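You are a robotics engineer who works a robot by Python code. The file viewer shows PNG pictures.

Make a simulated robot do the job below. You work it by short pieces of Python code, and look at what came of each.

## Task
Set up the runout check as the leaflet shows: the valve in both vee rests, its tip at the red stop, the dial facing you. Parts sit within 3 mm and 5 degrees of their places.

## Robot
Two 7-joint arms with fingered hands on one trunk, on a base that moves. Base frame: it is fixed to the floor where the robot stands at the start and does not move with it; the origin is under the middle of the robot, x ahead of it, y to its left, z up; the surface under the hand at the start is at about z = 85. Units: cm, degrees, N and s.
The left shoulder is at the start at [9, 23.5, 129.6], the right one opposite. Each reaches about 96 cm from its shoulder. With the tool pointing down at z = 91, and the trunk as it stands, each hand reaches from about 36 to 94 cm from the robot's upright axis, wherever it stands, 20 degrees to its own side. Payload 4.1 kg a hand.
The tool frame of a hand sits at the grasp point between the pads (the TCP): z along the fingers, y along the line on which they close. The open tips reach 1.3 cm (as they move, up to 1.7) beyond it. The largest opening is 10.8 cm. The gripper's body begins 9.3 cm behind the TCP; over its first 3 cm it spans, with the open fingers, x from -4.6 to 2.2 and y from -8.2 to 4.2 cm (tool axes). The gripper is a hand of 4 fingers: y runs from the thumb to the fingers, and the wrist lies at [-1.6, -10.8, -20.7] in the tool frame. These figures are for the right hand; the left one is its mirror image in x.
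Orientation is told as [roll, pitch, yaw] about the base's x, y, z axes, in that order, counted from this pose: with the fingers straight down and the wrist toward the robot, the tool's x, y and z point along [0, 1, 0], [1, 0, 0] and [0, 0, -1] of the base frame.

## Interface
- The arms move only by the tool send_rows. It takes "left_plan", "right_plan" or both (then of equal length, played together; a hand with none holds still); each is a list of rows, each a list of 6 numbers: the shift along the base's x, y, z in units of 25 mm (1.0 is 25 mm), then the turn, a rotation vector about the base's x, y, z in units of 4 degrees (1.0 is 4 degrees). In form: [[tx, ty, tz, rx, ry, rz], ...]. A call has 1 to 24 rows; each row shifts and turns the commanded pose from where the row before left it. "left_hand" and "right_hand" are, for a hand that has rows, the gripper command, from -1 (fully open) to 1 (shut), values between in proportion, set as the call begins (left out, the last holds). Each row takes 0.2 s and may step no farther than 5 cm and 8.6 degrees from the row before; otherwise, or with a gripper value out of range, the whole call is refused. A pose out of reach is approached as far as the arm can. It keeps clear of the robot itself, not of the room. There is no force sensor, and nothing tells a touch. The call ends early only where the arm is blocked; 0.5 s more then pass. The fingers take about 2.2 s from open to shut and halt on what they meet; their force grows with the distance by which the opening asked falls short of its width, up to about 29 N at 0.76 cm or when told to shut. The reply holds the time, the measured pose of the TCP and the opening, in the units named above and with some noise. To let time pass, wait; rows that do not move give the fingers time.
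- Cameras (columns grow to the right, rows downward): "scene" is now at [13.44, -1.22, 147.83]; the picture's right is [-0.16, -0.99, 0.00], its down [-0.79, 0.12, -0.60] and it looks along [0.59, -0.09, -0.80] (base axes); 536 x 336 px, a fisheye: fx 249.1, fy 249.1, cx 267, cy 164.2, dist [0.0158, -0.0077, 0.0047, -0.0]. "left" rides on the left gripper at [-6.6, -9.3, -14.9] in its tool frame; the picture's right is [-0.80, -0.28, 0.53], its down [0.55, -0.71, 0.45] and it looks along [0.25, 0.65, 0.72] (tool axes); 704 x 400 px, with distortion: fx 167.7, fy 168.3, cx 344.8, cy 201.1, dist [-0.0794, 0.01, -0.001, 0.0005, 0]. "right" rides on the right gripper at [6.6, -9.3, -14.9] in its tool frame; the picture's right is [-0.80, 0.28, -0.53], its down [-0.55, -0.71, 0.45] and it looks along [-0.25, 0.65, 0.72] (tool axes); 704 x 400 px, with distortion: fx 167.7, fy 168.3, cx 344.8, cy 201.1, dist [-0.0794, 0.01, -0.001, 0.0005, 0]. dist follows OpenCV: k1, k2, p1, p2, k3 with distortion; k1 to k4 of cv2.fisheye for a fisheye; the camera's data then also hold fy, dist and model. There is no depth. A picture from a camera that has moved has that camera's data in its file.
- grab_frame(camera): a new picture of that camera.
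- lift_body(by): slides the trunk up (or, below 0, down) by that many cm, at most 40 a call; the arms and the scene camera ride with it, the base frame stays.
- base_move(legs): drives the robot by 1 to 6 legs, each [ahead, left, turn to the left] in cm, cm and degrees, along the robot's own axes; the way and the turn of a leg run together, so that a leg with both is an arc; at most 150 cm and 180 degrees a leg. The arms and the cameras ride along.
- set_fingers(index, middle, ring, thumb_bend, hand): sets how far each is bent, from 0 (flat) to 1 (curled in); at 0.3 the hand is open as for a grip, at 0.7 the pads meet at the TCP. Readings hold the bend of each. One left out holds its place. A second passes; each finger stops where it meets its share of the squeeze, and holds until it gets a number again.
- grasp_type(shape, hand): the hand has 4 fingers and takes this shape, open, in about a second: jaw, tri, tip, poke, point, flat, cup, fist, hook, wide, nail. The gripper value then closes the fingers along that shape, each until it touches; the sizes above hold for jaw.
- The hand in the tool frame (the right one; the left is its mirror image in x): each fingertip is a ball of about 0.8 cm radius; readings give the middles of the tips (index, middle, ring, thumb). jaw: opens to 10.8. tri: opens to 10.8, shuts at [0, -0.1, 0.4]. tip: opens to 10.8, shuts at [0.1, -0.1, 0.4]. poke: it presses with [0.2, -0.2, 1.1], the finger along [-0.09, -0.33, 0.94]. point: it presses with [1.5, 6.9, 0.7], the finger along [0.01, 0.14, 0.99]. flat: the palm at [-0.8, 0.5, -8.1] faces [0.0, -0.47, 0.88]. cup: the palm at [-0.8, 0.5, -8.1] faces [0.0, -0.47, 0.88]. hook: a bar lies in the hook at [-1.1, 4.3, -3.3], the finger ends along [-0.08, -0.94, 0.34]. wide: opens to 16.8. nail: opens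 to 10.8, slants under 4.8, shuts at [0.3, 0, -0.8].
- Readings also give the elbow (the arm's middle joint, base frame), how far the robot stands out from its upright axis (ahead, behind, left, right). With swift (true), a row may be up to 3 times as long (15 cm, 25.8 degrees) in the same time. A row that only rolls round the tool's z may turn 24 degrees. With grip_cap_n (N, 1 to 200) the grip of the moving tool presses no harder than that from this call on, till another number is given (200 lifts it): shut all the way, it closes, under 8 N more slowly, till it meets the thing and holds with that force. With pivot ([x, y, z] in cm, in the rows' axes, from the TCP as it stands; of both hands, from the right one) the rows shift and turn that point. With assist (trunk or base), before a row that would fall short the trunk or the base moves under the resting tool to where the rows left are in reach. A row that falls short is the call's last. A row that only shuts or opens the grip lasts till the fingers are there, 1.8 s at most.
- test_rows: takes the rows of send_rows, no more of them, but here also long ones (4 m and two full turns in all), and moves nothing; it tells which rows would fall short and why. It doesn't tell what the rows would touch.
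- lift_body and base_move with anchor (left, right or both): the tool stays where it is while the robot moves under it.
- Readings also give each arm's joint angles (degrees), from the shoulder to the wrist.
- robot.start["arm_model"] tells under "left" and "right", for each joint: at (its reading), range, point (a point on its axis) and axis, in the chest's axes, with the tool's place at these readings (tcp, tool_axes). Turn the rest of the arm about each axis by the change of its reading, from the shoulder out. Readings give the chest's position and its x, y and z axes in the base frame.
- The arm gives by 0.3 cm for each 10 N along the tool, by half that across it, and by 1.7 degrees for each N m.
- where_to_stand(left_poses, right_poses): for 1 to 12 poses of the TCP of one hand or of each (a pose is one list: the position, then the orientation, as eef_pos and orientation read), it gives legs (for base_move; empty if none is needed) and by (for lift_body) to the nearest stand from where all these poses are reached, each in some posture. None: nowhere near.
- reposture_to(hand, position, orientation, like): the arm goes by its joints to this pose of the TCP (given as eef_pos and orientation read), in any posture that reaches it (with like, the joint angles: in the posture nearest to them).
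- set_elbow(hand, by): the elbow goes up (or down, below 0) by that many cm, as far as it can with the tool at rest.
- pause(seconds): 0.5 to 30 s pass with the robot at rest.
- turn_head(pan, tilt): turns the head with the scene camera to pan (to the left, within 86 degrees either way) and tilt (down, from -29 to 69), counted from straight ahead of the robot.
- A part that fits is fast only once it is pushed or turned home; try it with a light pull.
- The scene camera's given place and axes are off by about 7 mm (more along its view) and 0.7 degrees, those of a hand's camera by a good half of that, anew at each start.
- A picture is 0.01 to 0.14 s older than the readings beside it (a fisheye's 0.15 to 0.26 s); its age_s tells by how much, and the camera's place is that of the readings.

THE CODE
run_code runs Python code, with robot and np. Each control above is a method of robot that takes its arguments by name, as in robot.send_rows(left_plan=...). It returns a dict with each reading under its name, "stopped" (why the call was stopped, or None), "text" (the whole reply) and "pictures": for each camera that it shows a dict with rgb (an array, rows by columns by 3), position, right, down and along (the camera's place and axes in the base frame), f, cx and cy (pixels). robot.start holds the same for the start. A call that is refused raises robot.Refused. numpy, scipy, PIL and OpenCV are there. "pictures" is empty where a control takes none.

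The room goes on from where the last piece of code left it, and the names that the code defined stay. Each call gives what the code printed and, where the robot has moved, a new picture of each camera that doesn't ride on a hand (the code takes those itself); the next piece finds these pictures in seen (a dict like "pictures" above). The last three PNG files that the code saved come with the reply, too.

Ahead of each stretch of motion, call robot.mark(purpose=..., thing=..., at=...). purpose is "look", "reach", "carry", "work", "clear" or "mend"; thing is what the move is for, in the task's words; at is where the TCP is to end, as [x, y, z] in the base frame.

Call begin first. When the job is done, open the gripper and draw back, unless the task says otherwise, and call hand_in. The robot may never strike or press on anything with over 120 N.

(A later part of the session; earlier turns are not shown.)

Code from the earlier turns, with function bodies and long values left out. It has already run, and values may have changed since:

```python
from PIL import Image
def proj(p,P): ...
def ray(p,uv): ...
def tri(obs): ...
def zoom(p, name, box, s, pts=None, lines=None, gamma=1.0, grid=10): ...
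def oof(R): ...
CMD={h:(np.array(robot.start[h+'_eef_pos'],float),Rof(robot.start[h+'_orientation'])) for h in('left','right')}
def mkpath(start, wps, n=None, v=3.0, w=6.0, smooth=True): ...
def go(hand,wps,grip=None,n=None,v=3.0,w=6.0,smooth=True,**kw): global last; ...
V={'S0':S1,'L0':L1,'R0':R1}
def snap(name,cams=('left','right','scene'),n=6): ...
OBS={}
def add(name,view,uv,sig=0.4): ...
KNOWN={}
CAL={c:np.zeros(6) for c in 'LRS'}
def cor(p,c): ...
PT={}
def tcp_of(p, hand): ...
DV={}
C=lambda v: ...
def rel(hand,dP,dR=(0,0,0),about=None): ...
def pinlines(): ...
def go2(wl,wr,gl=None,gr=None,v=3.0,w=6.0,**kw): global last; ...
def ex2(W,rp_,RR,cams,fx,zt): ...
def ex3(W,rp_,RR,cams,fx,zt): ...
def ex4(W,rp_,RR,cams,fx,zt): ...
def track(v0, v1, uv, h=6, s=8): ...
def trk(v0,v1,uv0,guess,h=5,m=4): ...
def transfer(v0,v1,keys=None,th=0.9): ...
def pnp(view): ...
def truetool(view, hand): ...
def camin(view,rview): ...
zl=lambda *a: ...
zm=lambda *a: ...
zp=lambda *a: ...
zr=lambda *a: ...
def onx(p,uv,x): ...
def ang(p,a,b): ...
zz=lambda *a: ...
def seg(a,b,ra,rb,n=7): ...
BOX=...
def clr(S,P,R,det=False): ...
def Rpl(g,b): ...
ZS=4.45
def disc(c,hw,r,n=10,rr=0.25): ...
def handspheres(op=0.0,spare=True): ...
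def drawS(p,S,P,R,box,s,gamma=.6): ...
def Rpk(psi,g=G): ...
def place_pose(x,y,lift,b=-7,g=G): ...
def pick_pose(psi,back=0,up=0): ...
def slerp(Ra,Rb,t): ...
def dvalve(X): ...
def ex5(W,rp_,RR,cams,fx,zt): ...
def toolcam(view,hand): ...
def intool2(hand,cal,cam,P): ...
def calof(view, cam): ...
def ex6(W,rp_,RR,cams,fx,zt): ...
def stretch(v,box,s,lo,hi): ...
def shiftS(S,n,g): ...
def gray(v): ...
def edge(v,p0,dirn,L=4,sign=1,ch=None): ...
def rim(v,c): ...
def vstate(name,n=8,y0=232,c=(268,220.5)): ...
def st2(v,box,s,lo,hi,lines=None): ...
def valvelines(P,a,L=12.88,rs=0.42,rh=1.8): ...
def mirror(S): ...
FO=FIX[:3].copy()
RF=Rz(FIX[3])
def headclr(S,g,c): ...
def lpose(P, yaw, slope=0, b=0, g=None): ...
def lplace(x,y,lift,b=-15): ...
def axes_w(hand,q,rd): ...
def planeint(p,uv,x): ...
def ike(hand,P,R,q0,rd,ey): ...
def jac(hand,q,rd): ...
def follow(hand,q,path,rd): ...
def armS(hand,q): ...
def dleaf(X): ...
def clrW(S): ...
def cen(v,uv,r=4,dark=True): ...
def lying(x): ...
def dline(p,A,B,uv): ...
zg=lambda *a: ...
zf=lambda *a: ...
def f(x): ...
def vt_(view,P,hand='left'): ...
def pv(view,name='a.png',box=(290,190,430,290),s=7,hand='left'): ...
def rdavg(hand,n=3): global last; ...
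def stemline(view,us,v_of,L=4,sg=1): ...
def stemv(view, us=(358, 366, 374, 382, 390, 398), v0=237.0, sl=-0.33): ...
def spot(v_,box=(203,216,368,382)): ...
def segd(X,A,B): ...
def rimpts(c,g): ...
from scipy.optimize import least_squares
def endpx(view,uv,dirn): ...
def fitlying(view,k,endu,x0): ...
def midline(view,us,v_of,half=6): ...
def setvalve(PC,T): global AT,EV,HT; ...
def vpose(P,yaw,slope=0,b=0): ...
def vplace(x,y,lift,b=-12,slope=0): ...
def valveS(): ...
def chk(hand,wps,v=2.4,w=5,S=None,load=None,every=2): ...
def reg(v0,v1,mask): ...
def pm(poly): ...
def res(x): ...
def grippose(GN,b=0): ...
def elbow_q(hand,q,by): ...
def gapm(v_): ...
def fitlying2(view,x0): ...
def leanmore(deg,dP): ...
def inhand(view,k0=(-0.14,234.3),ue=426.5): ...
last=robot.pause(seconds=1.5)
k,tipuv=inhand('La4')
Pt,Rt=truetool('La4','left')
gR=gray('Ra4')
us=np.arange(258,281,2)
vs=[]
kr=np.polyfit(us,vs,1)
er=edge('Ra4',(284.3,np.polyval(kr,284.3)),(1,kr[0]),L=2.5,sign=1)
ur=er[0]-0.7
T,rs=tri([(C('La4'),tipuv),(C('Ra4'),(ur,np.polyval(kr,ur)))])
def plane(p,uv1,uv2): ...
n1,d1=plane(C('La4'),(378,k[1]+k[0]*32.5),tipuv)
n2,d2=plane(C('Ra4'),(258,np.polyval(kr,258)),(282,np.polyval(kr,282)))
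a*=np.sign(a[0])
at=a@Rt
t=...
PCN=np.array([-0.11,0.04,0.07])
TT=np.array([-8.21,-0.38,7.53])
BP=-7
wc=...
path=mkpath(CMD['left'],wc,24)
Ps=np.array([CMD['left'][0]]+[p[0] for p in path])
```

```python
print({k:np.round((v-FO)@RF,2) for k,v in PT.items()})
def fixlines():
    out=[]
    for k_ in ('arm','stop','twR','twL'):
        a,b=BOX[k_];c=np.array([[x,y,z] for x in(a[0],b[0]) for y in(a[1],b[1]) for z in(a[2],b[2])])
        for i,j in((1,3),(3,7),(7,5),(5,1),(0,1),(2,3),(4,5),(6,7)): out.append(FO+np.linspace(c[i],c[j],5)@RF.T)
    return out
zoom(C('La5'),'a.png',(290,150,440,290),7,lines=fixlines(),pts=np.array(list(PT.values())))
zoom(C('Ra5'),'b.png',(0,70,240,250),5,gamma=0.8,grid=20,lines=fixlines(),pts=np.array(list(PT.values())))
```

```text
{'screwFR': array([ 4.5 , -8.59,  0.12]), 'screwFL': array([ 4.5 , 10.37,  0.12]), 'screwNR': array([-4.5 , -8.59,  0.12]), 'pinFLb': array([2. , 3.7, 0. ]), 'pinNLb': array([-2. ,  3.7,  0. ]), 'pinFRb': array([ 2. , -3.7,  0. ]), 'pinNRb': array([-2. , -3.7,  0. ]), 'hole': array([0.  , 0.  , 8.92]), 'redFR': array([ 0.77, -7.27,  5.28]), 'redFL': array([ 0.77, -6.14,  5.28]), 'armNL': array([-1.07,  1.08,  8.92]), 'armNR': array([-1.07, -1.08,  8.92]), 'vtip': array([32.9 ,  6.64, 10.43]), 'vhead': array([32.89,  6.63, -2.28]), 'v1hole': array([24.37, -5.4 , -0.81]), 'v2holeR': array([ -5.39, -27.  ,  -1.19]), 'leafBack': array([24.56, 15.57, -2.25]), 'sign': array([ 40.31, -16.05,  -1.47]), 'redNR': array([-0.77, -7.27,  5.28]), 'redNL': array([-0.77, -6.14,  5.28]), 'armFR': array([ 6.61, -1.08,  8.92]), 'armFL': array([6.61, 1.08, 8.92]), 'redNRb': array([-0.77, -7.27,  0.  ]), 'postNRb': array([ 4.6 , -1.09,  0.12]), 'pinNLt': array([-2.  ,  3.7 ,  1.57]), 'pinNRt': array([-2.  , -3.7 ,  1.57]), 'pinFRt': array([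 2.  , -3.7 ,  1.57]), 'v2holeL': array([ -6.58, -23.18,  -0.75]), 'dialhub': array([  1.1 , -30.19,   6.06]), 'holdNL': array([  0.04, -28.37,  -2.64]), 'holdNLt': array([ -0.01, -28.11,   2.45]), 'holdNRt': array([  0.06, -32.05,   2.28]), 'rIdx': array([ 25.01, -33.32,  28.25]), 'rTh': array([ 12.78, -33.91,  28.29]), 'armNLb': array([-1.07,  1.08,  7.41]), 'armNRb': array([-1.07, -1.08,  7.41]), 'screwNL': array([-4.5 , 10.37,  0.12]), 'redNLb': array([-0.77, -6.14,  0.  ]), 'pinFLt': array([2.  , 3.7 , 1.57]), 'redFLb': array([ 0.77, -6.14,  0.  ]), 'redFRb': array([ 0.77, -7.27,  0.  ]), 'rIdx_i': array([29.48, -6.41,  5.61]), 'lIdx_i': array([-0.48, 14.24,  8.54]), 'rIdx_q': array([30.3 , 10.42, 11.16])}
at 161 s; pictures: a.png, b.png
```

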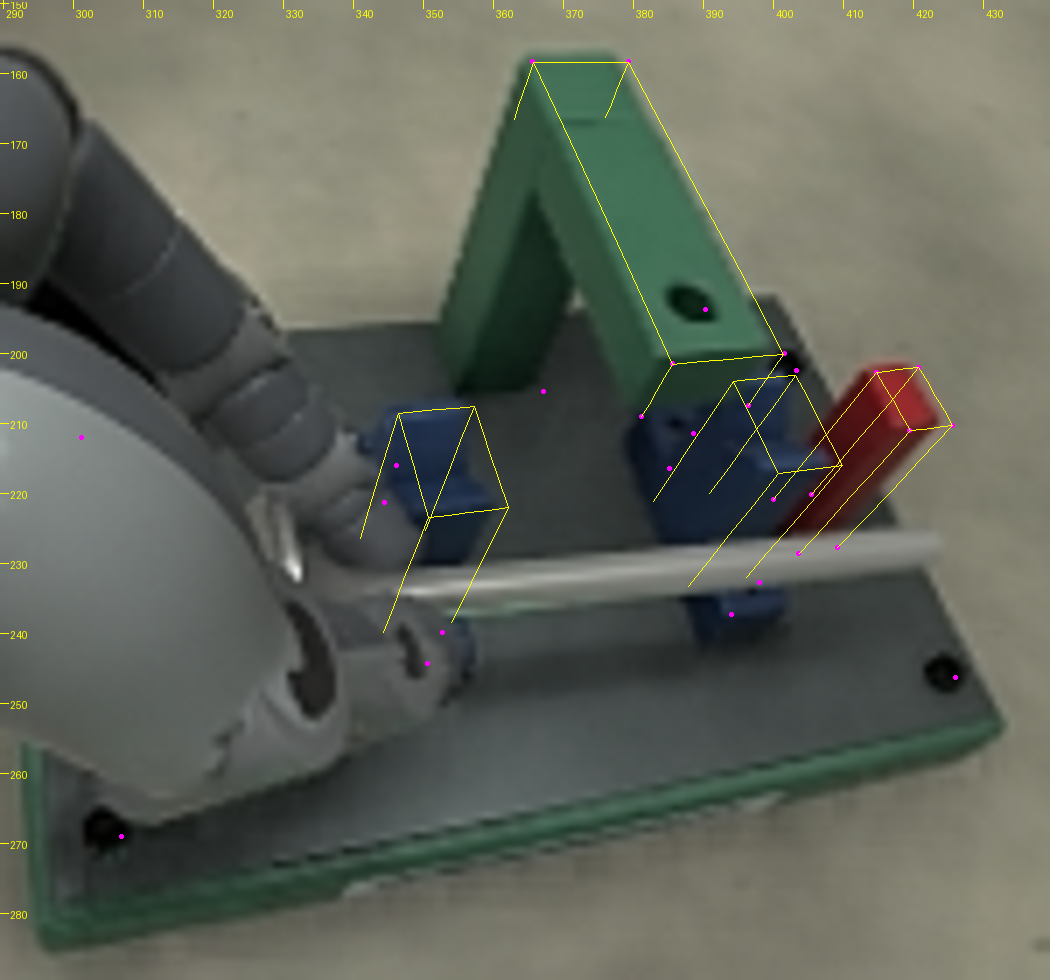

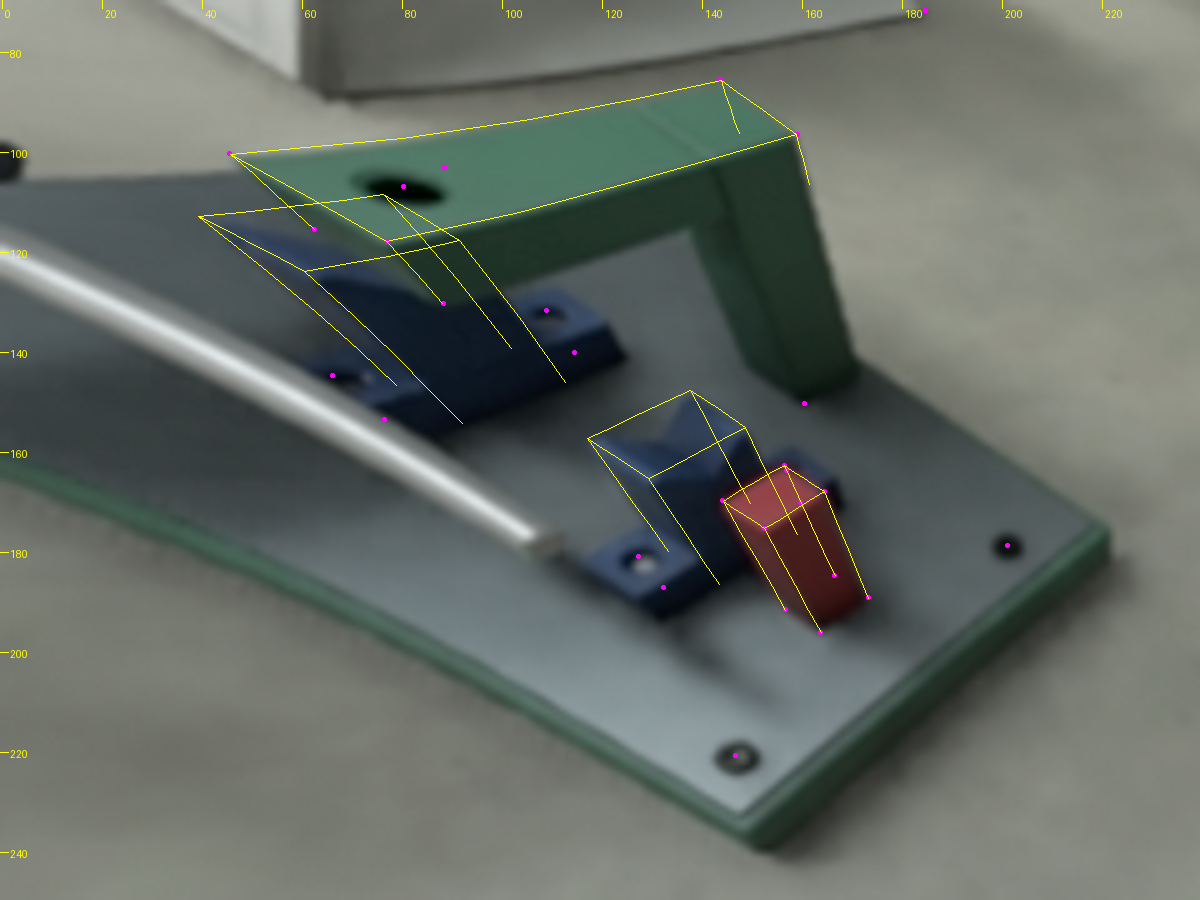

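```python
def pnp2(view,sp=0.2,sr=0.35):
    ks=[k for k in OBS if view in OBS[k] and k in PT and k not in KNOWN]
    def f(d): 
        c=cor(V[view],CAL[view[0]]+d);return np.r_[np.concatenate([(proj(c,PT[k])[0]-OBS[k][view][0])/OBS[k][view][1] for k in ks]),d[:3]/sp,d[3:]/sr]
    s_=least_squares(f,np.zeros(6),loss='soft_l1');DV[view]=s_.x;print(view,len(ks),s_.x,'rms',np.sqrt((s_.fun**2).mean()).round(2),{k:np.round(proj(C(view),PT[k])[0]-OBS[k][view][0],1).tolist() for k in ks})
v_='La5'
for k_,uv,r in(('hole',(388,192.8),4),('screwNR',(424.2,245.6),4),('screwNL',(304.6,268),4)): add(k_,v_,cen(v_,uv,r),0.3);print(k_,OBS[k_][v_][0])
for k_,uv in dict(armNL=(383.0,200.3),armNR=(399.1,198.7),armFL=(364.2,157.2),armFR=(377.3,157.2),redNR=(423.2,209.3),redFR=(418.8,201.3),redFL=(413,201.7)).items(): add(k_,v_,uv,0.6)
pnp2(v_)
v_='Ra5'
for k_,uv,r in(('screwNR',(147,221.1),6),('screwFR',(201,178.7),5)): add(k_,v_,cen(v_,uv,r),0.3);print(k_,OBS[k_][v_][0])
for k_,uv in dict(hole=(79.5,107),armNR=(77.5,118.6),armNL=(46,101),armFR=(158.3,96.8),armFL=(143.3,86.2),redNL=(143.8,170),redNR=(153,175.5)).items(): add(k_,v_,uv,0.7)
pnp2(v_)
a=st2('La5',(400,215,435,240),20,40,200);b=st2('Ra5',(90,163,125,188),20,40,220)
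im=Image.new('RGB',(1400,500));im.paste(a,(0,0));im.paste(b,(700,0));im.save('a.png')
g=gray('La5')
for u in (356,366,376,392,412): print(u,222,np.round(g[222:240,u]).astype(int))
g=gray('Ra5')
for u,v in ((10,124),(30,134),(50,145),(70,156),(95,171)): print(u,v-9,np.round(g[v-9:v+10,u]).astype(int))
```

```text
hole [388.181 192.968]
screwNR [424.479 245.763]
screwNL [304.613 268.283]
La5 10 [ 0.232  0.089  0.063 -0.065  0.131 -0.01 ] rms 0.51 {'screwNR': [-0.1, -0.1], 'hole': [-0.1, -0.3], 'redFR': [0.2, 0.0], 'redFL': [-0.0, 0.2], 'armNL': [0.2, 0.2], 'armNR': [0.4, 0.4], 'redNR': [0.7, 0.2], 'armFR': [0.2, 0.2], 'armFL': [-0.6, 0.2], 'screwNL': [0.0, -0.0]}
screwNR [147.452 221.498]
screwFR [201.136 178.971]
Ra5 9 [-0.061  0.02  -0.005 -0.072  0.001  0.279] rms 0.56 {'screwFR': [0.2, -0.1], 'screwNR': [-0.2, -0.3], 'hole': [0.8, 0.7], 'armNL': [-0.5, 0.2], 'armNR': [-0.4, 0.1], 'redNR': [-0.2, 0.3], 'redNL': [0.5, 0.3], 'armFR': [0.5, 0.1], 'armFL': [0.1, -0.2]}
356 222 [ 53  37  34  34  34  33  31  30  54 114 120 177 141 103  89 118  60  55]
366 222 [ 56  56  56  57  57  57  55  49 117 124 161 144 111 100 113  66  73  74]
376 222 [ 52  52  52  51  53  54  49 111 127 156 148 118 107 100  64  70  71  69]
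392 222 [ 36  36  36  36  32  64 132 139 151 130 118 106  70  35  24  24  26  28]
412 222 [ 44  48  44  62 130 137 142 130 117 100  71  56  60  61  60  59  59  60]
10 115 [ 69  69  70  74  87  99 105 115 148 195 214 189 159 142 117  94  75  68  68]
30 125 [ 66  65  66  73  90 103 111 132 177 211 202 167 146 123  95  67  48  45  45]
50 136 [ 54  53  64  86 102 110 130 174 213 204 167 140 114  87  56  38  36  38  38]
70 147 [ 30  34  52  82  98 108 134 184 220 201 160 132 109  82  54  43  44  46  46]
95 162 [ 50  51  59  76  91 104 139 192 220 195 154 125 103  83  77  78  80  82  84]
at 161 s; pictures: a.png
```

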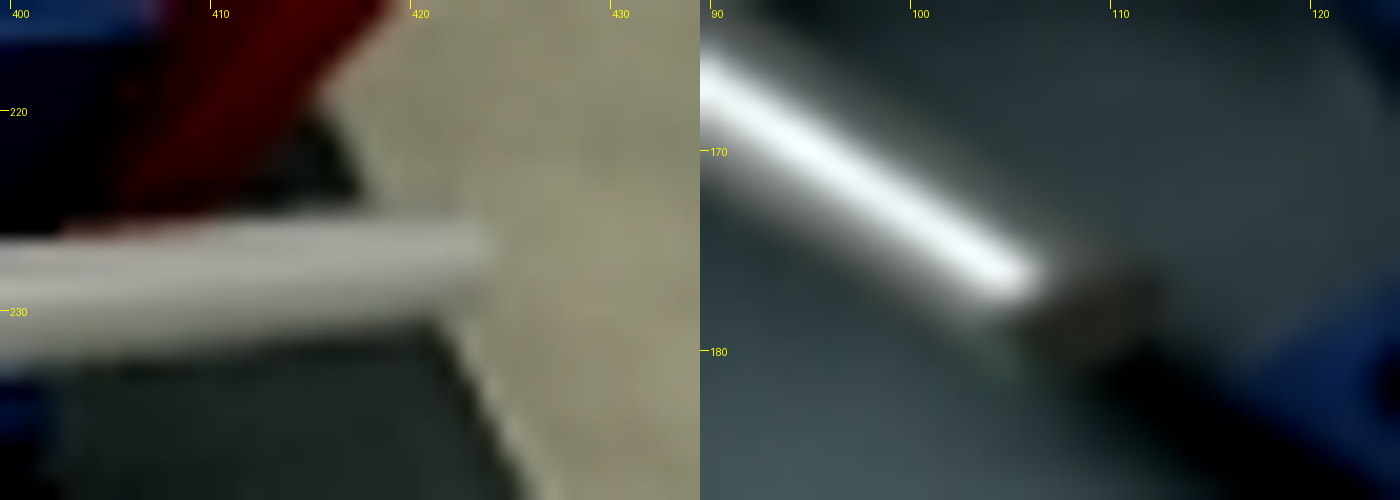

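```python
def fitstem(obs,tips,x0=(-3.3,6.1,-3.3,6.1,-5.2)):
    # x: (x,z) at y=5.8 ; (x,z,y) of the tip, fixture coordinates
    def line(x): return FO+np.linspace([x[0],5.8,x[1]],[x[2],x[4],x[3]],40)@RF.T
    def res(x):
        L_=line(x);r=[]
        for v_,pts in obs.items():
            q=proj(C(v_),L_)
            for uv in pts:
                i=np.clip(np.linalg.norm(q-uv,axis=1).argmin(),1,38);d=q[i+1]-q[i-1];d/=np.linalg.norm(d);r.append(d[0]*(uv[1]-q[i,1])-d[1]*(uv[0]-q[i,0]))
        for v_,uv in tips.items(): r+=list(proj(C(v_),L_[-1])[0]-uv)
        return r
    o=least_squares(res,x0);print(o.x,np.round(o.fun,1));return o.x,line(o.x)
x,Ln=fitstem({'La5':[(356,233.9),(366,233.0),(376,232.05),(392,230.65),(412,228.55)],'Ra5':[(10,124.1),(30,134.05),(50,143.9),(70,154.7),(95,169.6)]},{'La5':(422.3,227.6),'Ra5':(108.6,178.3)})
Pt,Rt=truetool('La5','left');print('pinch fix',(Pt+Rt@PCN-FO)@RF,'tip tool',(Ln[-1]-Pt)@Rt,'root tool',(Ln[0]-Pt)@Rt,'cmd-true',CMD['left'][0]-Pt,oof(Rt))
d=Ln[-1]-Ln[0];df=d@RF;print('slope',np.degrees(np.arctan2(df[2],-df[1])),'yaw',np.degrees(np.arctan2(df[0],-df[1])))
P,R=tcp_of(V['Sa5'],'left') if 0 else (None,None)
zoom(C('Sa5'),'a.png',(170,190,270,260),11,lines=fixlines()+[Ln],gamma=0.8)
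```

```text
[-3.189  5.798 -3.588  5.524 -5.131] [-0.1 -0.  -0.   0.2  0.2 -0.1  0.3  0.  -0.1 -0.2 -0.2 -0.3 -0.1  0.3]
pinch fix [-3.382  5.778  6.244] tip tool [-7.681 -0.488  7.941] root tool [0.18  0.289 0.37 ] cmd-true [ 0.082  0.023 -0.145] [-41.956   7.249   2.733]
slope -1.4371751515847915 yaw -2.090131497048344
at 161 s; pictures: a.png
```

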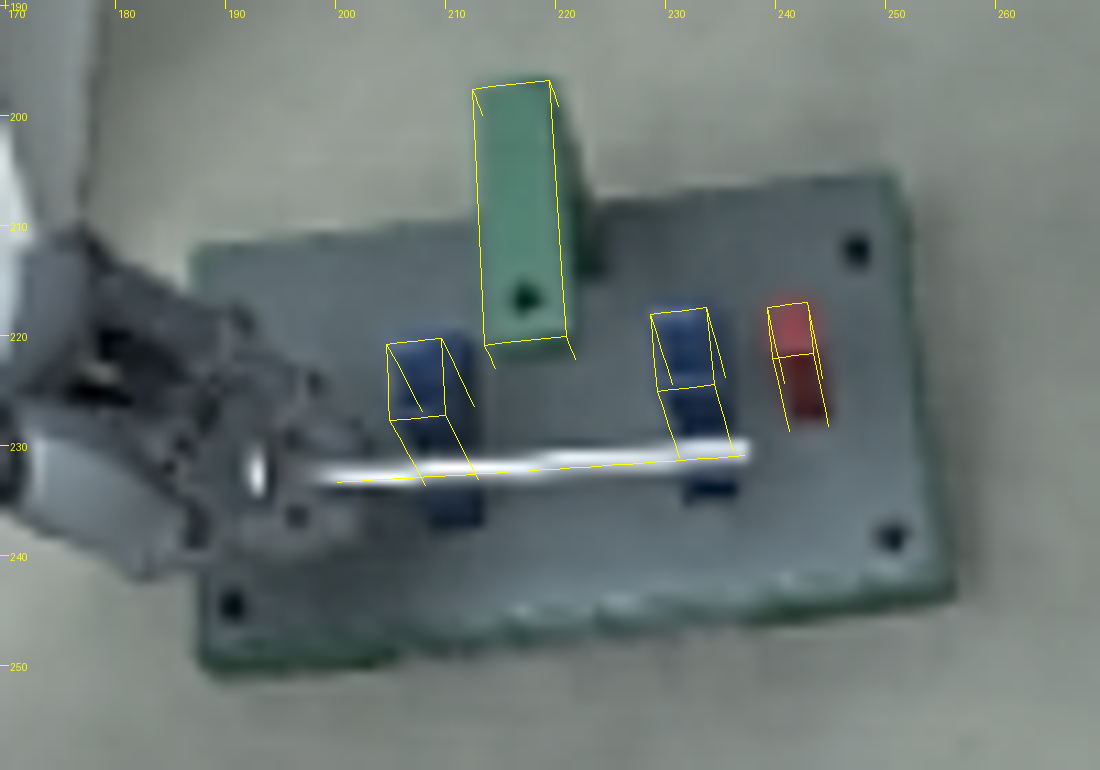

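```python
Pt,Rt=truetool('La5','left');P,R=CMD['left']
pinch=Pt+Rt@PCN;tipw=Ln[-1];d=(tipw-pinch);Lp=np.linalg.norm(d);d/=Lp
want=RF@np.array([0,-1,0.0]);ax=np.cross(d,want);ang=np.degrees(np.arcsin(np.linalg.norm(ax)));ax/=np.linalg.norm(ax);print(Lp,ax*ang)
pcC=P+R@PCN;pf=(pinch-FO)@RF
def mv(xyz,frac=1.0): return rel('left',RF@(np.array(xyz)-pf),ax*ang*frac,about=pcC)
w=[mv([-2.6,5.8,6.25],1.0),mv([-0.35,5.8,6.2]),mv([0,5.8,5.8]),mv([0,5.8,5.25])]
chk('left',w,v=1.0,every=2)
go('left',w,n=9)
snap('a6',n=8)
zoom(C('La6'),'a.png',(300,170,440,290),7)
zoom(C('Ra6'),'b.png',(0,70,200,210),6,gamma=0.8,grid=20)
```

```text
10.933966839872069 [-3.772 -0.035  1.079]
[41.1 14.1 93.7] [-45.   7.   3.] [  1.  56. -58. 122.  -2. -28. 105.] [ 10.  54. 117.] load None hand (1.3, 9.6) arm (14.9, 20.8)
[42.7 14.1 93.7] [-46.   7.   3.] [  3.  56. -57. 120.  -0. -26. 105.] [ 11.  54. 117.] load None hand (1.1, 8.3) arm (14.5, 19.3)
[44.  14.2 93.2] [-46.   7.   3.] [  5.  55. -58. 118.   1. -25. 105.] [ 12.  54. 117.] load None hand (0.9, 7.1) arm (14.0, 18.0)
[44.  14.2 92.7] [-46.   7.   3.] [  5.  55. -58. 118.   1. -25. 105.] [ 12.  53. 117.] load None hand (0.7, 6.9) arm (13.6, 17.7)
6
left t 163.7 pos [43.86, 14.27, 92.69] [-45.8, 7.4, 3.4] cmd [43.991 14.153 92.733] [-46.174   7.16    3.345] open 0.78 tips [[-0.05, 1.05, 0.45], [0.87, -0.3, -6.38], [2.71, -0.35, -7.06], [-0.08, -1.01, 0.32]] q [5.4, 54.5, -58.6, 117.2, 0.7, -25.2, 104.9] elb [11.88, 53.14, 117.18] chest [0.25, 0.04, 141.1] [-0.38, -0.22, 0.2]
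at 164 s; pictures: scene, a.png, b.png
```

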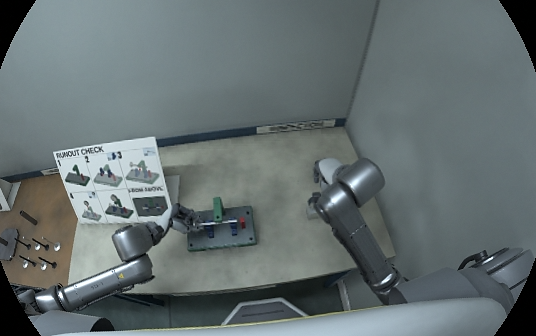

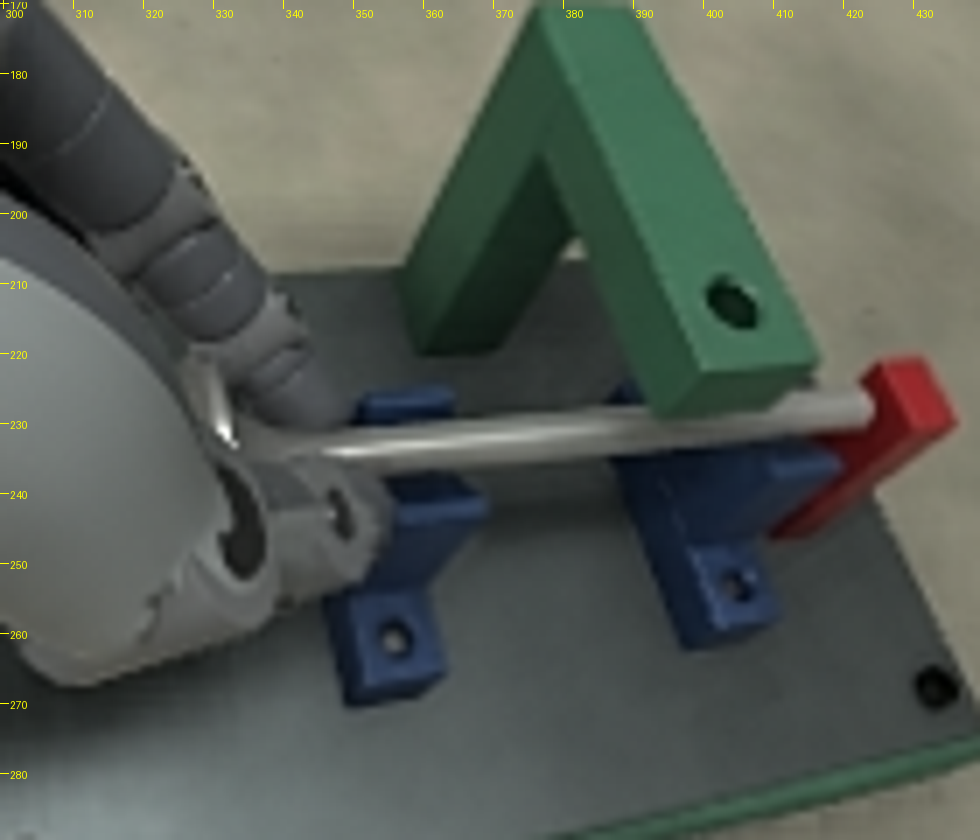

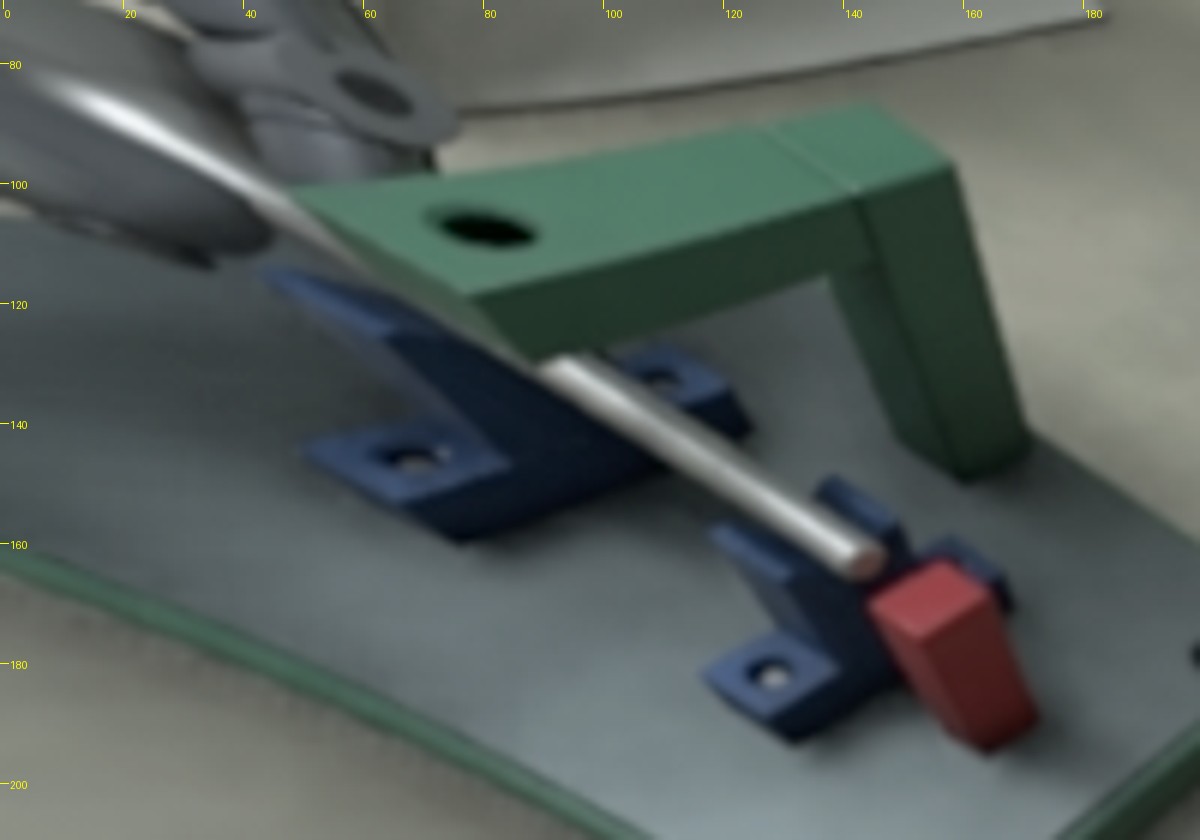

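```python
v_='La6'
for k_,uv,r in(('hole',(404,212.8),5),('screwNR',(433.2,267.8),4)): add(k_,v_,cen(v_,uv,r),0.3);print(k_,OBS[k_][v_][0])
q=proj(C(v_),np.array([PT['screwNL'],PT['armFL'],PT['armFR']]));print(q)
add('screwNL',v_,cen(v_,q[0]+[-2,-1],5),0.4);print(OBS['screwNL'][v_])
for k_,uv in dict(armNL=(399.0,222.5),armNR=(416.8,220.8),redNR=(436.5,229.6),redNL=(429.8,230.8),redFR=(431,220.4),redFL=(424.5,221),pinNLt=(355.7,260.6),pinNRt=(404.6,253.1)).items(): add(k_,v_,uv,0.7)
pnp2(v_)
DV['Ra6']=DV['Ra5']
for k_ in ('position','right','down','along'): V['Ra6'][k_]=V['Ra5'][k_]
Pt,Rt=truetool('La6','left');pf=(Pt+Rt@PCN-FO)@RF;print('pinch',pf,oof(Rt))
T,rs=tri([(C('La6'),(422.2,227.9)),(C('Ra6'),(143.9,163.0))]);print((T-FO)@RF,rs)
def fl(p0,p1,n=12): return FO+np.linspace(p0,p1,n)@RF.T
ln=[fl([0,6,ZS],[0,-6.14,ZS]),np.linspace(Pt+Rt@PCN,T,12)]
zoom(C('La6'),'a.png',(320,200,440,275),9,lines=fixlines()+ln)
g=gray('La6')
for u in (356,366,376,386): print(u,222,np.round(g[222:240,u]).astype(int))
```

```text
hole [404.099 213.12 ]
screwNR [433.27  267.819]
[[305.205 293.154]
 [376.887 169.767]
 [391.481 170.455]]
(array([303.185, 294.07 ]), 0.4)
La6 11 [0.176 0.019 0.117 0.118 0.124 0.095] rms 0.43 {'screwNR': [-0.2, -0.0], 'hole': [-0.1, -0.0], 'redFR': [0.1, 0.0], 'redFL': [0.4, -0.0], 'armNL': [0.4, 0.1], 'armNR': [-0.2, 0.3], 'redNR': [0.0, 0.5], 'redNL': [0.5, 0.1], 'pinNLt': [0.6, 0.0], 'pinNRt': [0.4, -0.2], 'screwNL': [-0.0, -0.0]}
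pinch [-0.043  5.702  5.135] [-45.886   7.424   3.183]
[-0.09  -5.233  5.134] [array([-0.1, -0.4]), array([-0.3,  0.3])]
356 222 [ 56  56  58  59  55  68  39  32  32 116 119 186 154 105  90  60  21  20]
366 222 [ 43  48  50  50  50  50  47  40 113 122 168 161 114 101  76  52  51  33]
376 222 [ 51  53  53  54  53  50  46  98 119 159 162 122 109  91  51  49  51  47]
386 222 [ 52  52  47  52  48  32  87  94 118 126 102  99  89  39  48  45  39  39]
at 164 s; pictures: a.png
```

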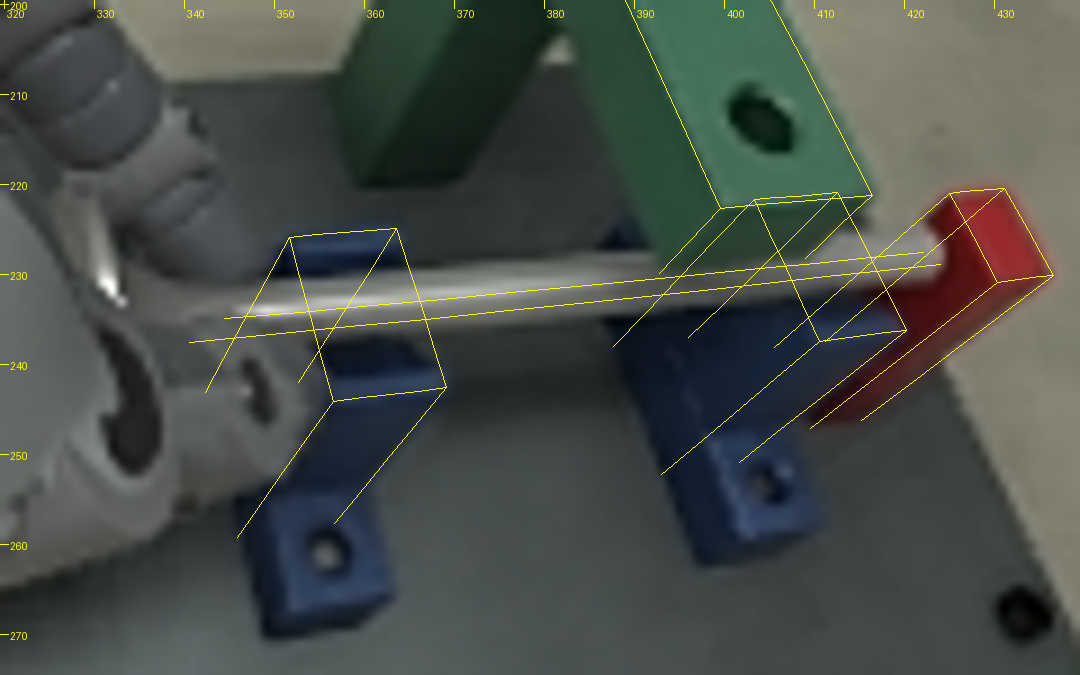

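```python
robot.mark(purpose='carry',thing='valve',at=list(np.round(CMD['left'][0]+[0.05,-0.1,-0.66],1)))
go('left',[rel('left',[0.05,-0.02,-0.5]),rel('left',[0.05,-0.12,-0.66])],n=4)
snap('a7',n=8)
transfer('La6','La7',['hole','screwNR','screwNL','armNL','armNR','redNR','redFR','pinNLt','pinNRt'],0.85);pnp2('La7')
DV['Ra7']=DV['Ra5']
for k_ in ('position','right','down','along'): V['Ra7'][k_]=V['Ra5'][k_]
Pt,Rt=truetool('La7','left');pf=(Pt+Rt@PCN-FO)@RF;print('pinch',pf,oof(Rt))
ln=[fl([0,6,ZS],[0,-6.14,ZS])]
zoom(C('La7'),'a.png',(320,200,440,275),9,lines=ln)
zoom(C('Ra7'),'b.png',(20,85,180,200),7,gamma=0.8,grid=20,lines=ln)
```

```text
left t 164.9 pos [43.99, 14.21, 92.14] [-45.8, 7.3, 3.4] cmd [44.041 14.033 92.073] [-46.174   7.16    3.345] open 0.78 tips [[-0.05, 1.05, 0.45], [0.87, -0.3, -6.38], [2.71, -0.35, -7.06], [-0.08, -1.01, 0.32]] q [5.1, 53.9, -58.6, 116.2, 0.6, -24.5, 104.6] elb [11.8, 53.25, 116.56] chest [0.24, 0.03, 141.1] [-0.38, -0.22, 0.2]
hole [-1.9  0. ] 0.98; screwNR [-1.5 -0.1] 0.99; screwNL [-1.5  0. ] 0.98; armNL [-1.9 -0.1] 0.98; armNR [-3.1  1.2] 0.89; redNR [-1.6  0. ] 1.0; redFR [-1.6  0. ] 1.0; pinNLt [-1.6  0. ] 0.87; pinNRt [-1.5  0. ] 0.93; 
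La7 9 [ 0.162 -0.014 -0.033  0.005  0.09   0.058] rms 0.54 {'screwNR': [-0.1, 0.0], 'hole': [-0.2, 0.0], 'redFR': [0.1, 0.0], 'armNL': [0.3, 0.2], 'armNR': [0.9, -0.9], 'redNR': [0.1, 0.5], 'pinNLt': [0.6, 0.0], 'pinNRt': [0.4, -0.2], 'screwNL': [-0.1, -0.0]}
pinch [-0.008  5.687  4.587] [-45.829   7.442   3.196]
at 165 s; pictures: scene, a.png, b.png
```

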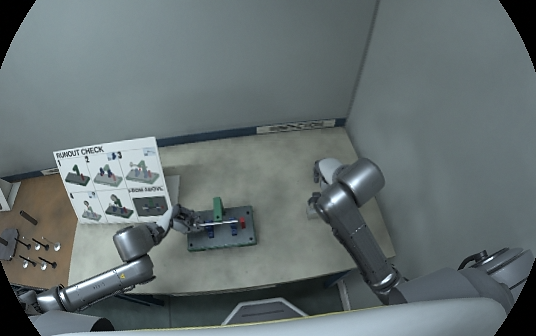

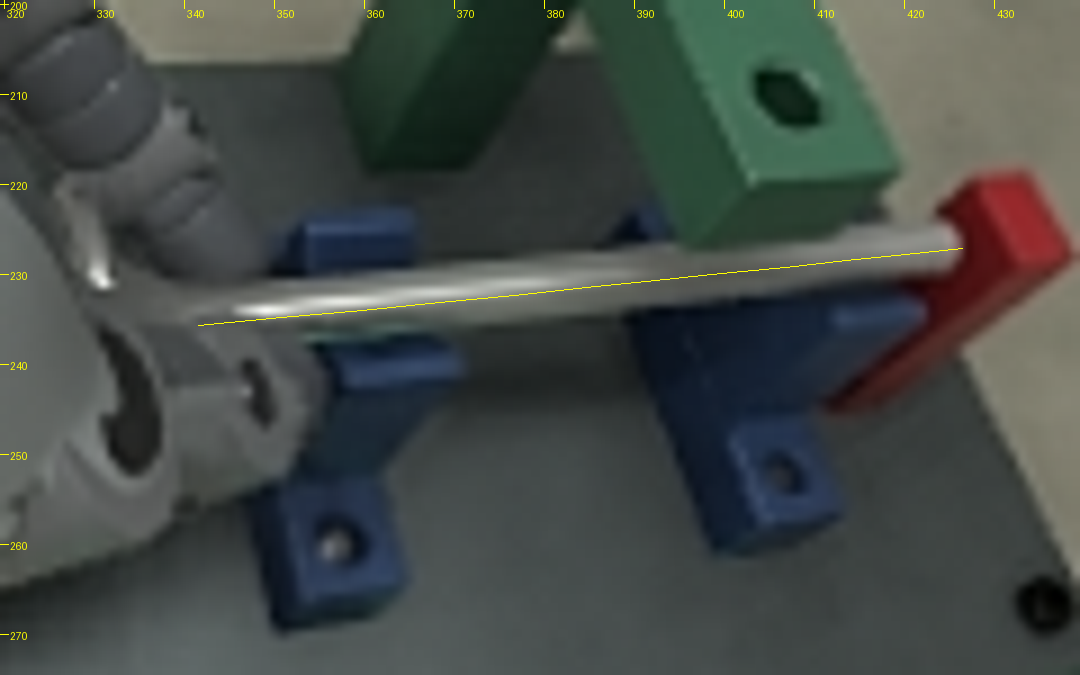

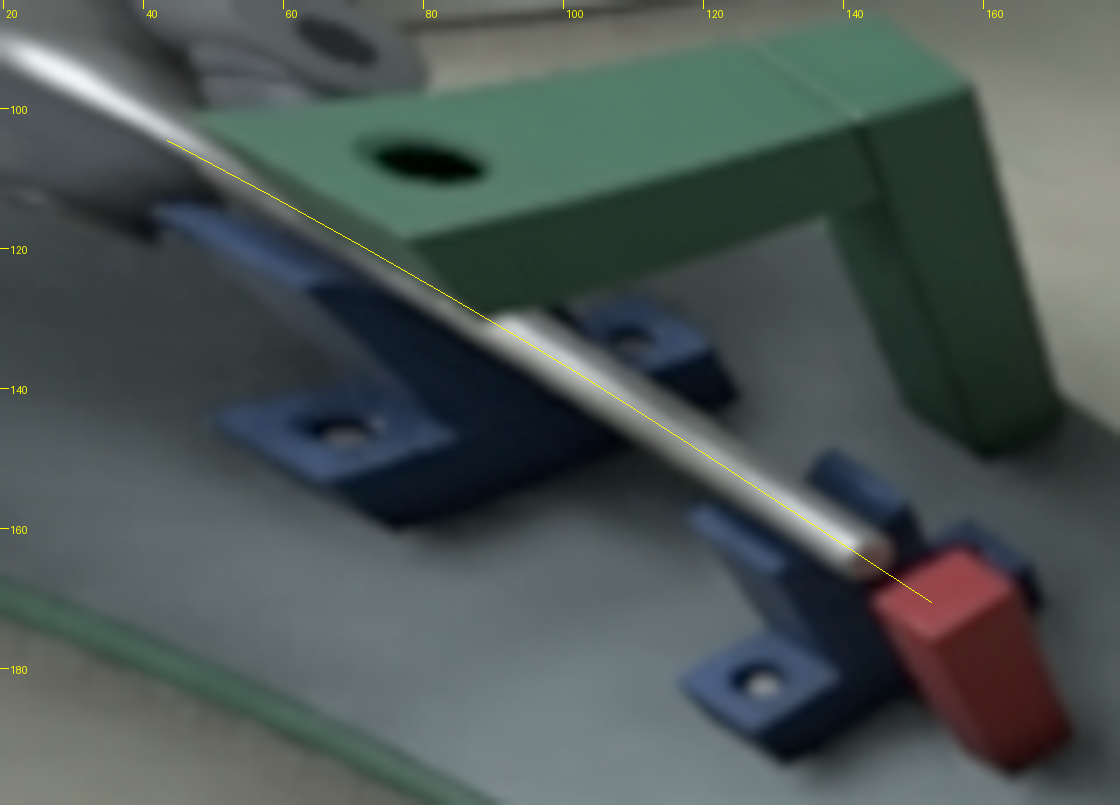

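```python
a=st2('La7',(410,215,440,240),20,40,200);b=st2('Ra7',(128,150,158,175),20,40,220);c=st2('Ra6',(128,150,158,175),20,40,220);d=st2('La6',(410,215,440,240),20,40,200)
im=Image.new('RGB',(1200,1000));im.paste(d,(0,0));im.paste(c,(600,0));im.paste(a,(0,500));im.paste(b,(600,500));im.save('a.png')
T,rs=tri([(C('La7'),(424.7,227.0)),(C('Ra7'),(144.2,164.0))]);print((T-FO)@RF,rs,(T-Pt)@Rt)
gapm('La6');gapm('La7')
g=gray('La7')
for u in (356,366,376,386): print(u,222,np.round(g[222:240,u]).astype(int))
```

```text
[-0.15  -5.282  5.015] [array([-0.2, -0.5]), array([-0.4,  0.5])] [-7.985 -0.662  7.687]
La6 thumb (array([ 0.055, -0.544]), np.float32(0.75)) thumbIP [0.161 0.475] idx (array([-10.335, -15.511]), np.float32(0.37)) idxPIP [-0.911 -2.352] gap 14.97
La7 thumb (array([ 0.045, -0.5  ]), np.float32(0.75)) thumbIP [0.17 0.49] idx (array([-3.71 ,  2.771]), np.float32(1.03)) idxPIP [-1.101 -2.61 ] gap -3.27
356 222 [ 58  60  64  80  48  43  43  37  56 111 121 221 151  97  64  80  31  28]
366 222 [ 46  47  52  49  50  45  42  54 113 126 197 149 102  76  73  31  39  53]
376 222 [ 50  49  52  52  51  48  50 111 125 183 145 113 101  82  45  46  44  43]
386 222 [ 49  49  48  51  48  34 104 106 134 116  97  93  78  39  43  43  44  43]
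at 165 s; pictures: a.png
```

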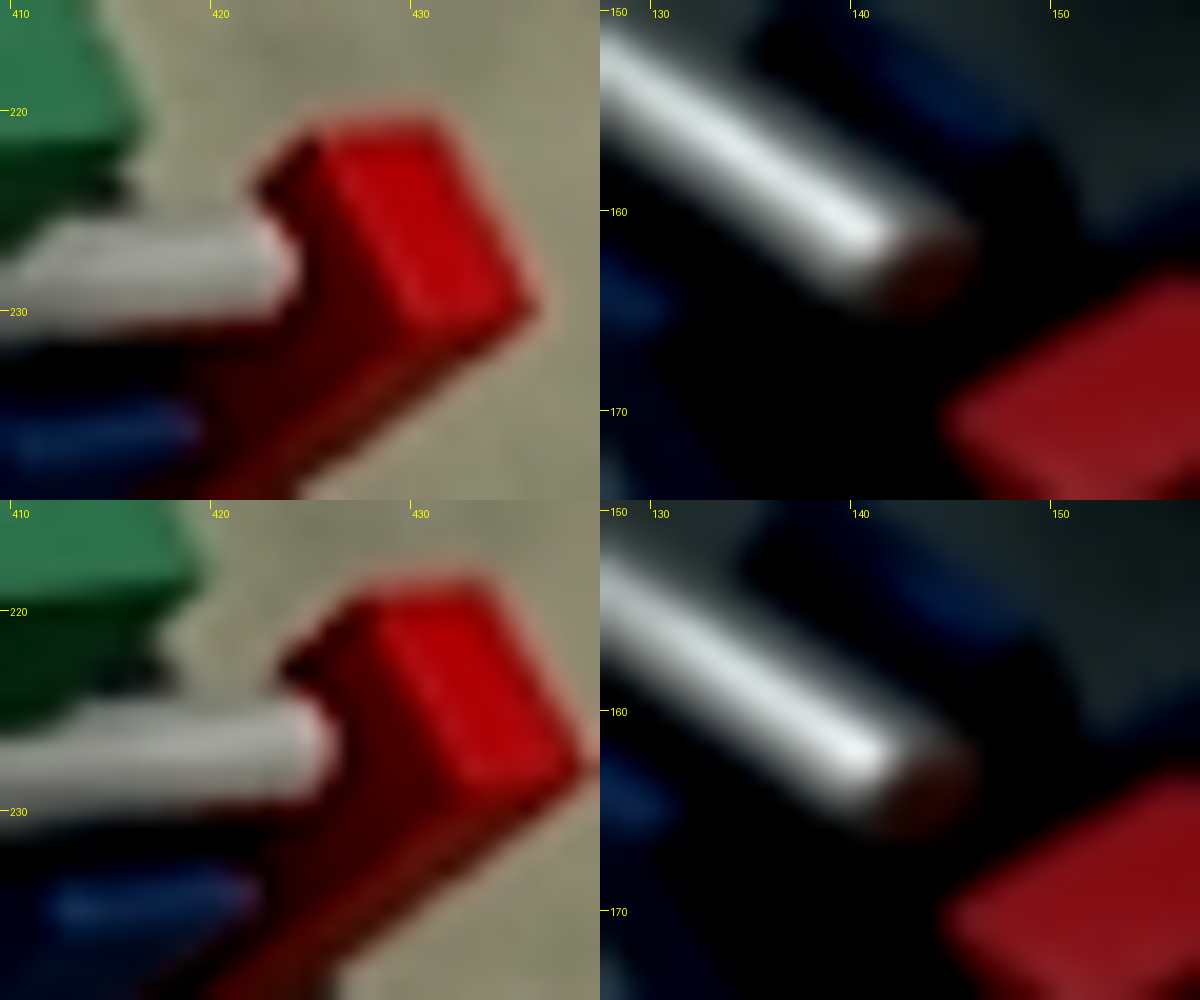

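```python
robot.mark(purpose='clear',thing='valve',at=list(np.round(CMD['left'][0],1)))
go('left',[CMD['left']],grip=0.12,n=4)
snap('a8',n=8)
for k_ in ('position','right','down','along'): V['Ra8'][k_]=V['Ra5'][k_];V['La8'][k_]=V['La7'][k_]
DV['Ra8']=DV['Ra5'];DV['La8']=DV['La7']
zoom(C('La8'),'a.png',(300,190,440,285),8,lines=ln)
zoom(C('Ra8'),'b.png',(0,70,180,200),6,gamma=0.8,grid=20,lines=ln)
```

```text
left t 167.2 pos [44.0, 14.21, 92.14] [-45.8, 7.4, 3.3] cmd [44.041 14.033 92.073] [-46.174   7.16    3.345] open 4.79 tips [[0.03, 3.04, 0.41], [0.95, -0.34, -5.1], [2.78, -0.85, -6.01], [0.25, -3.2, 0.35]] q [5.2, 53.9, -58.6, 116.2, 0.6, -24.6, 104.6] elb [11.8, 53.25, 116.56] chest [0.25, 0.03, 141.1] [-0.38, -0.22, 0.2]
at 167 s; pictures: scene, a.png, b.png
```

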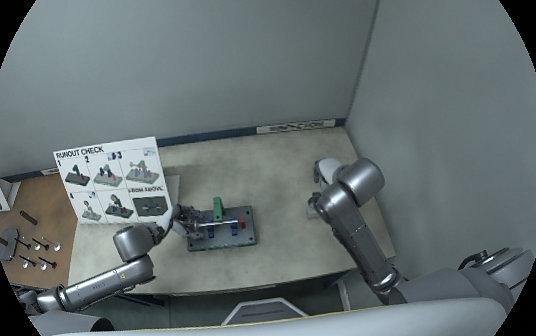

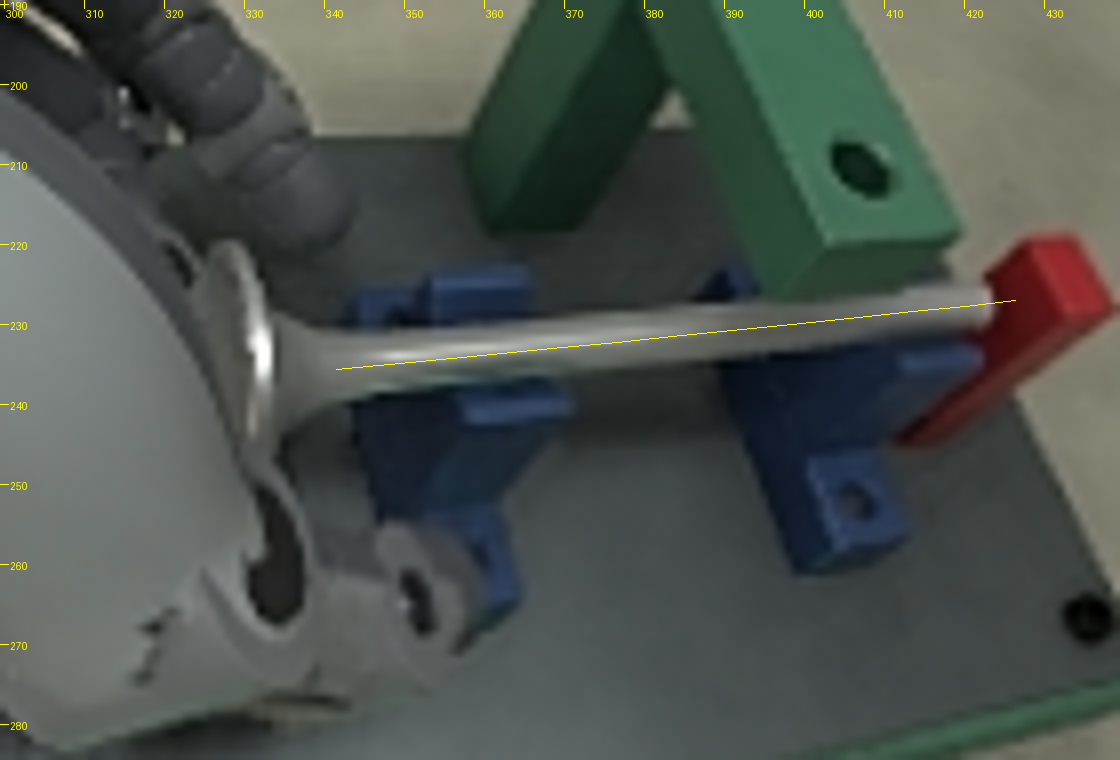

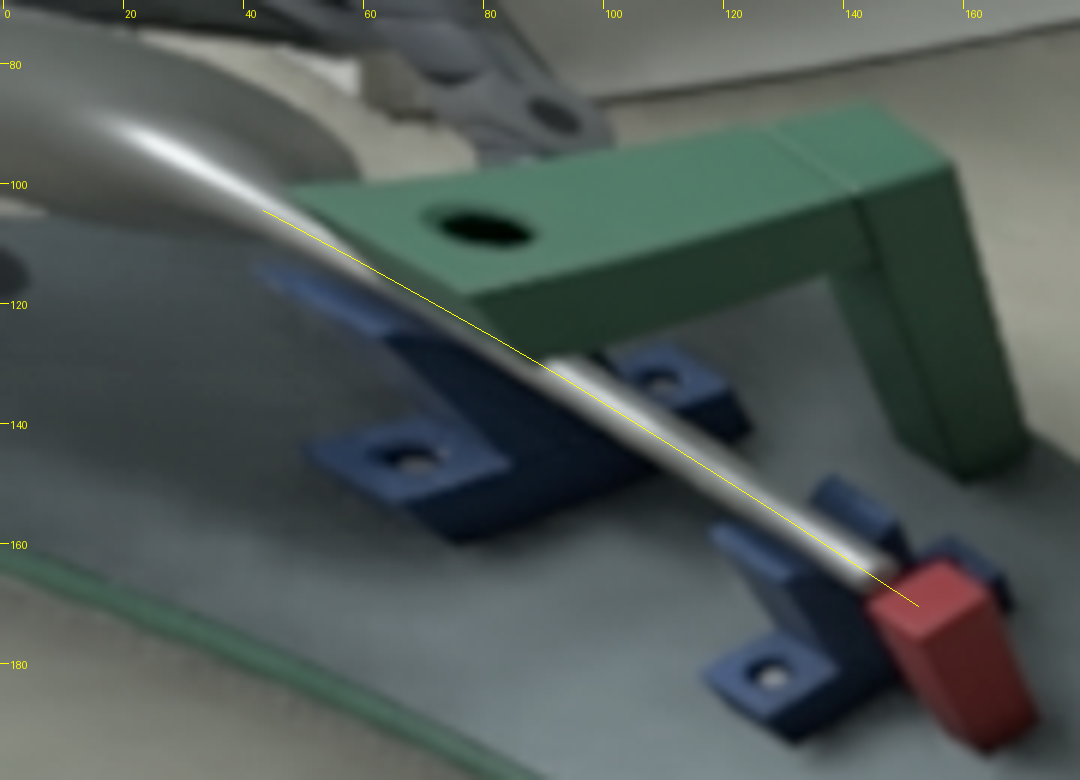

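```python
T,rs=tri([(C('La8'),(421.9,227.7)),(C('Ra8'),(146.2,165.8))]);tf=(T-FO)@RF;print(tf,rs)
def vl(ytip,z): return valvelines(FO+RF@[0,ytip+12.85,z],RF@[0,-1,0],12.85)
im=Image.new('RGB',(1200,900))
im.paste(st2('La8',(312,213,352,255),12,20,200,lines=vl(tf[1],4.57)),(0,0))
im.paste(st2('La8',(400,213,440,240),16,20,200,lines=vl(tf[1],4.57)),(520,0))
im.paste(st2('Ra8',(128,150,162,178),16,20,200,lines=vl(tf[1],4.57)),(520,440))
im.save('a.png')
Pt,Rt=truetool('La8','left');print((np.array(last['left_fingertips'])@Rt.T+Pt-FO)@RF)
```

```text
[-0.014 -5.253  4.535] [array([-0.1, -0.3]), array([-0.2,  0.3])]
[[ 2.927  5.677  3.864]
 [-0.223 10.129  7.454]
 [-0.905 12.027  6.847]
 [-3.278  5.585  4.557]]
at 167 s; pictures: a.png
```

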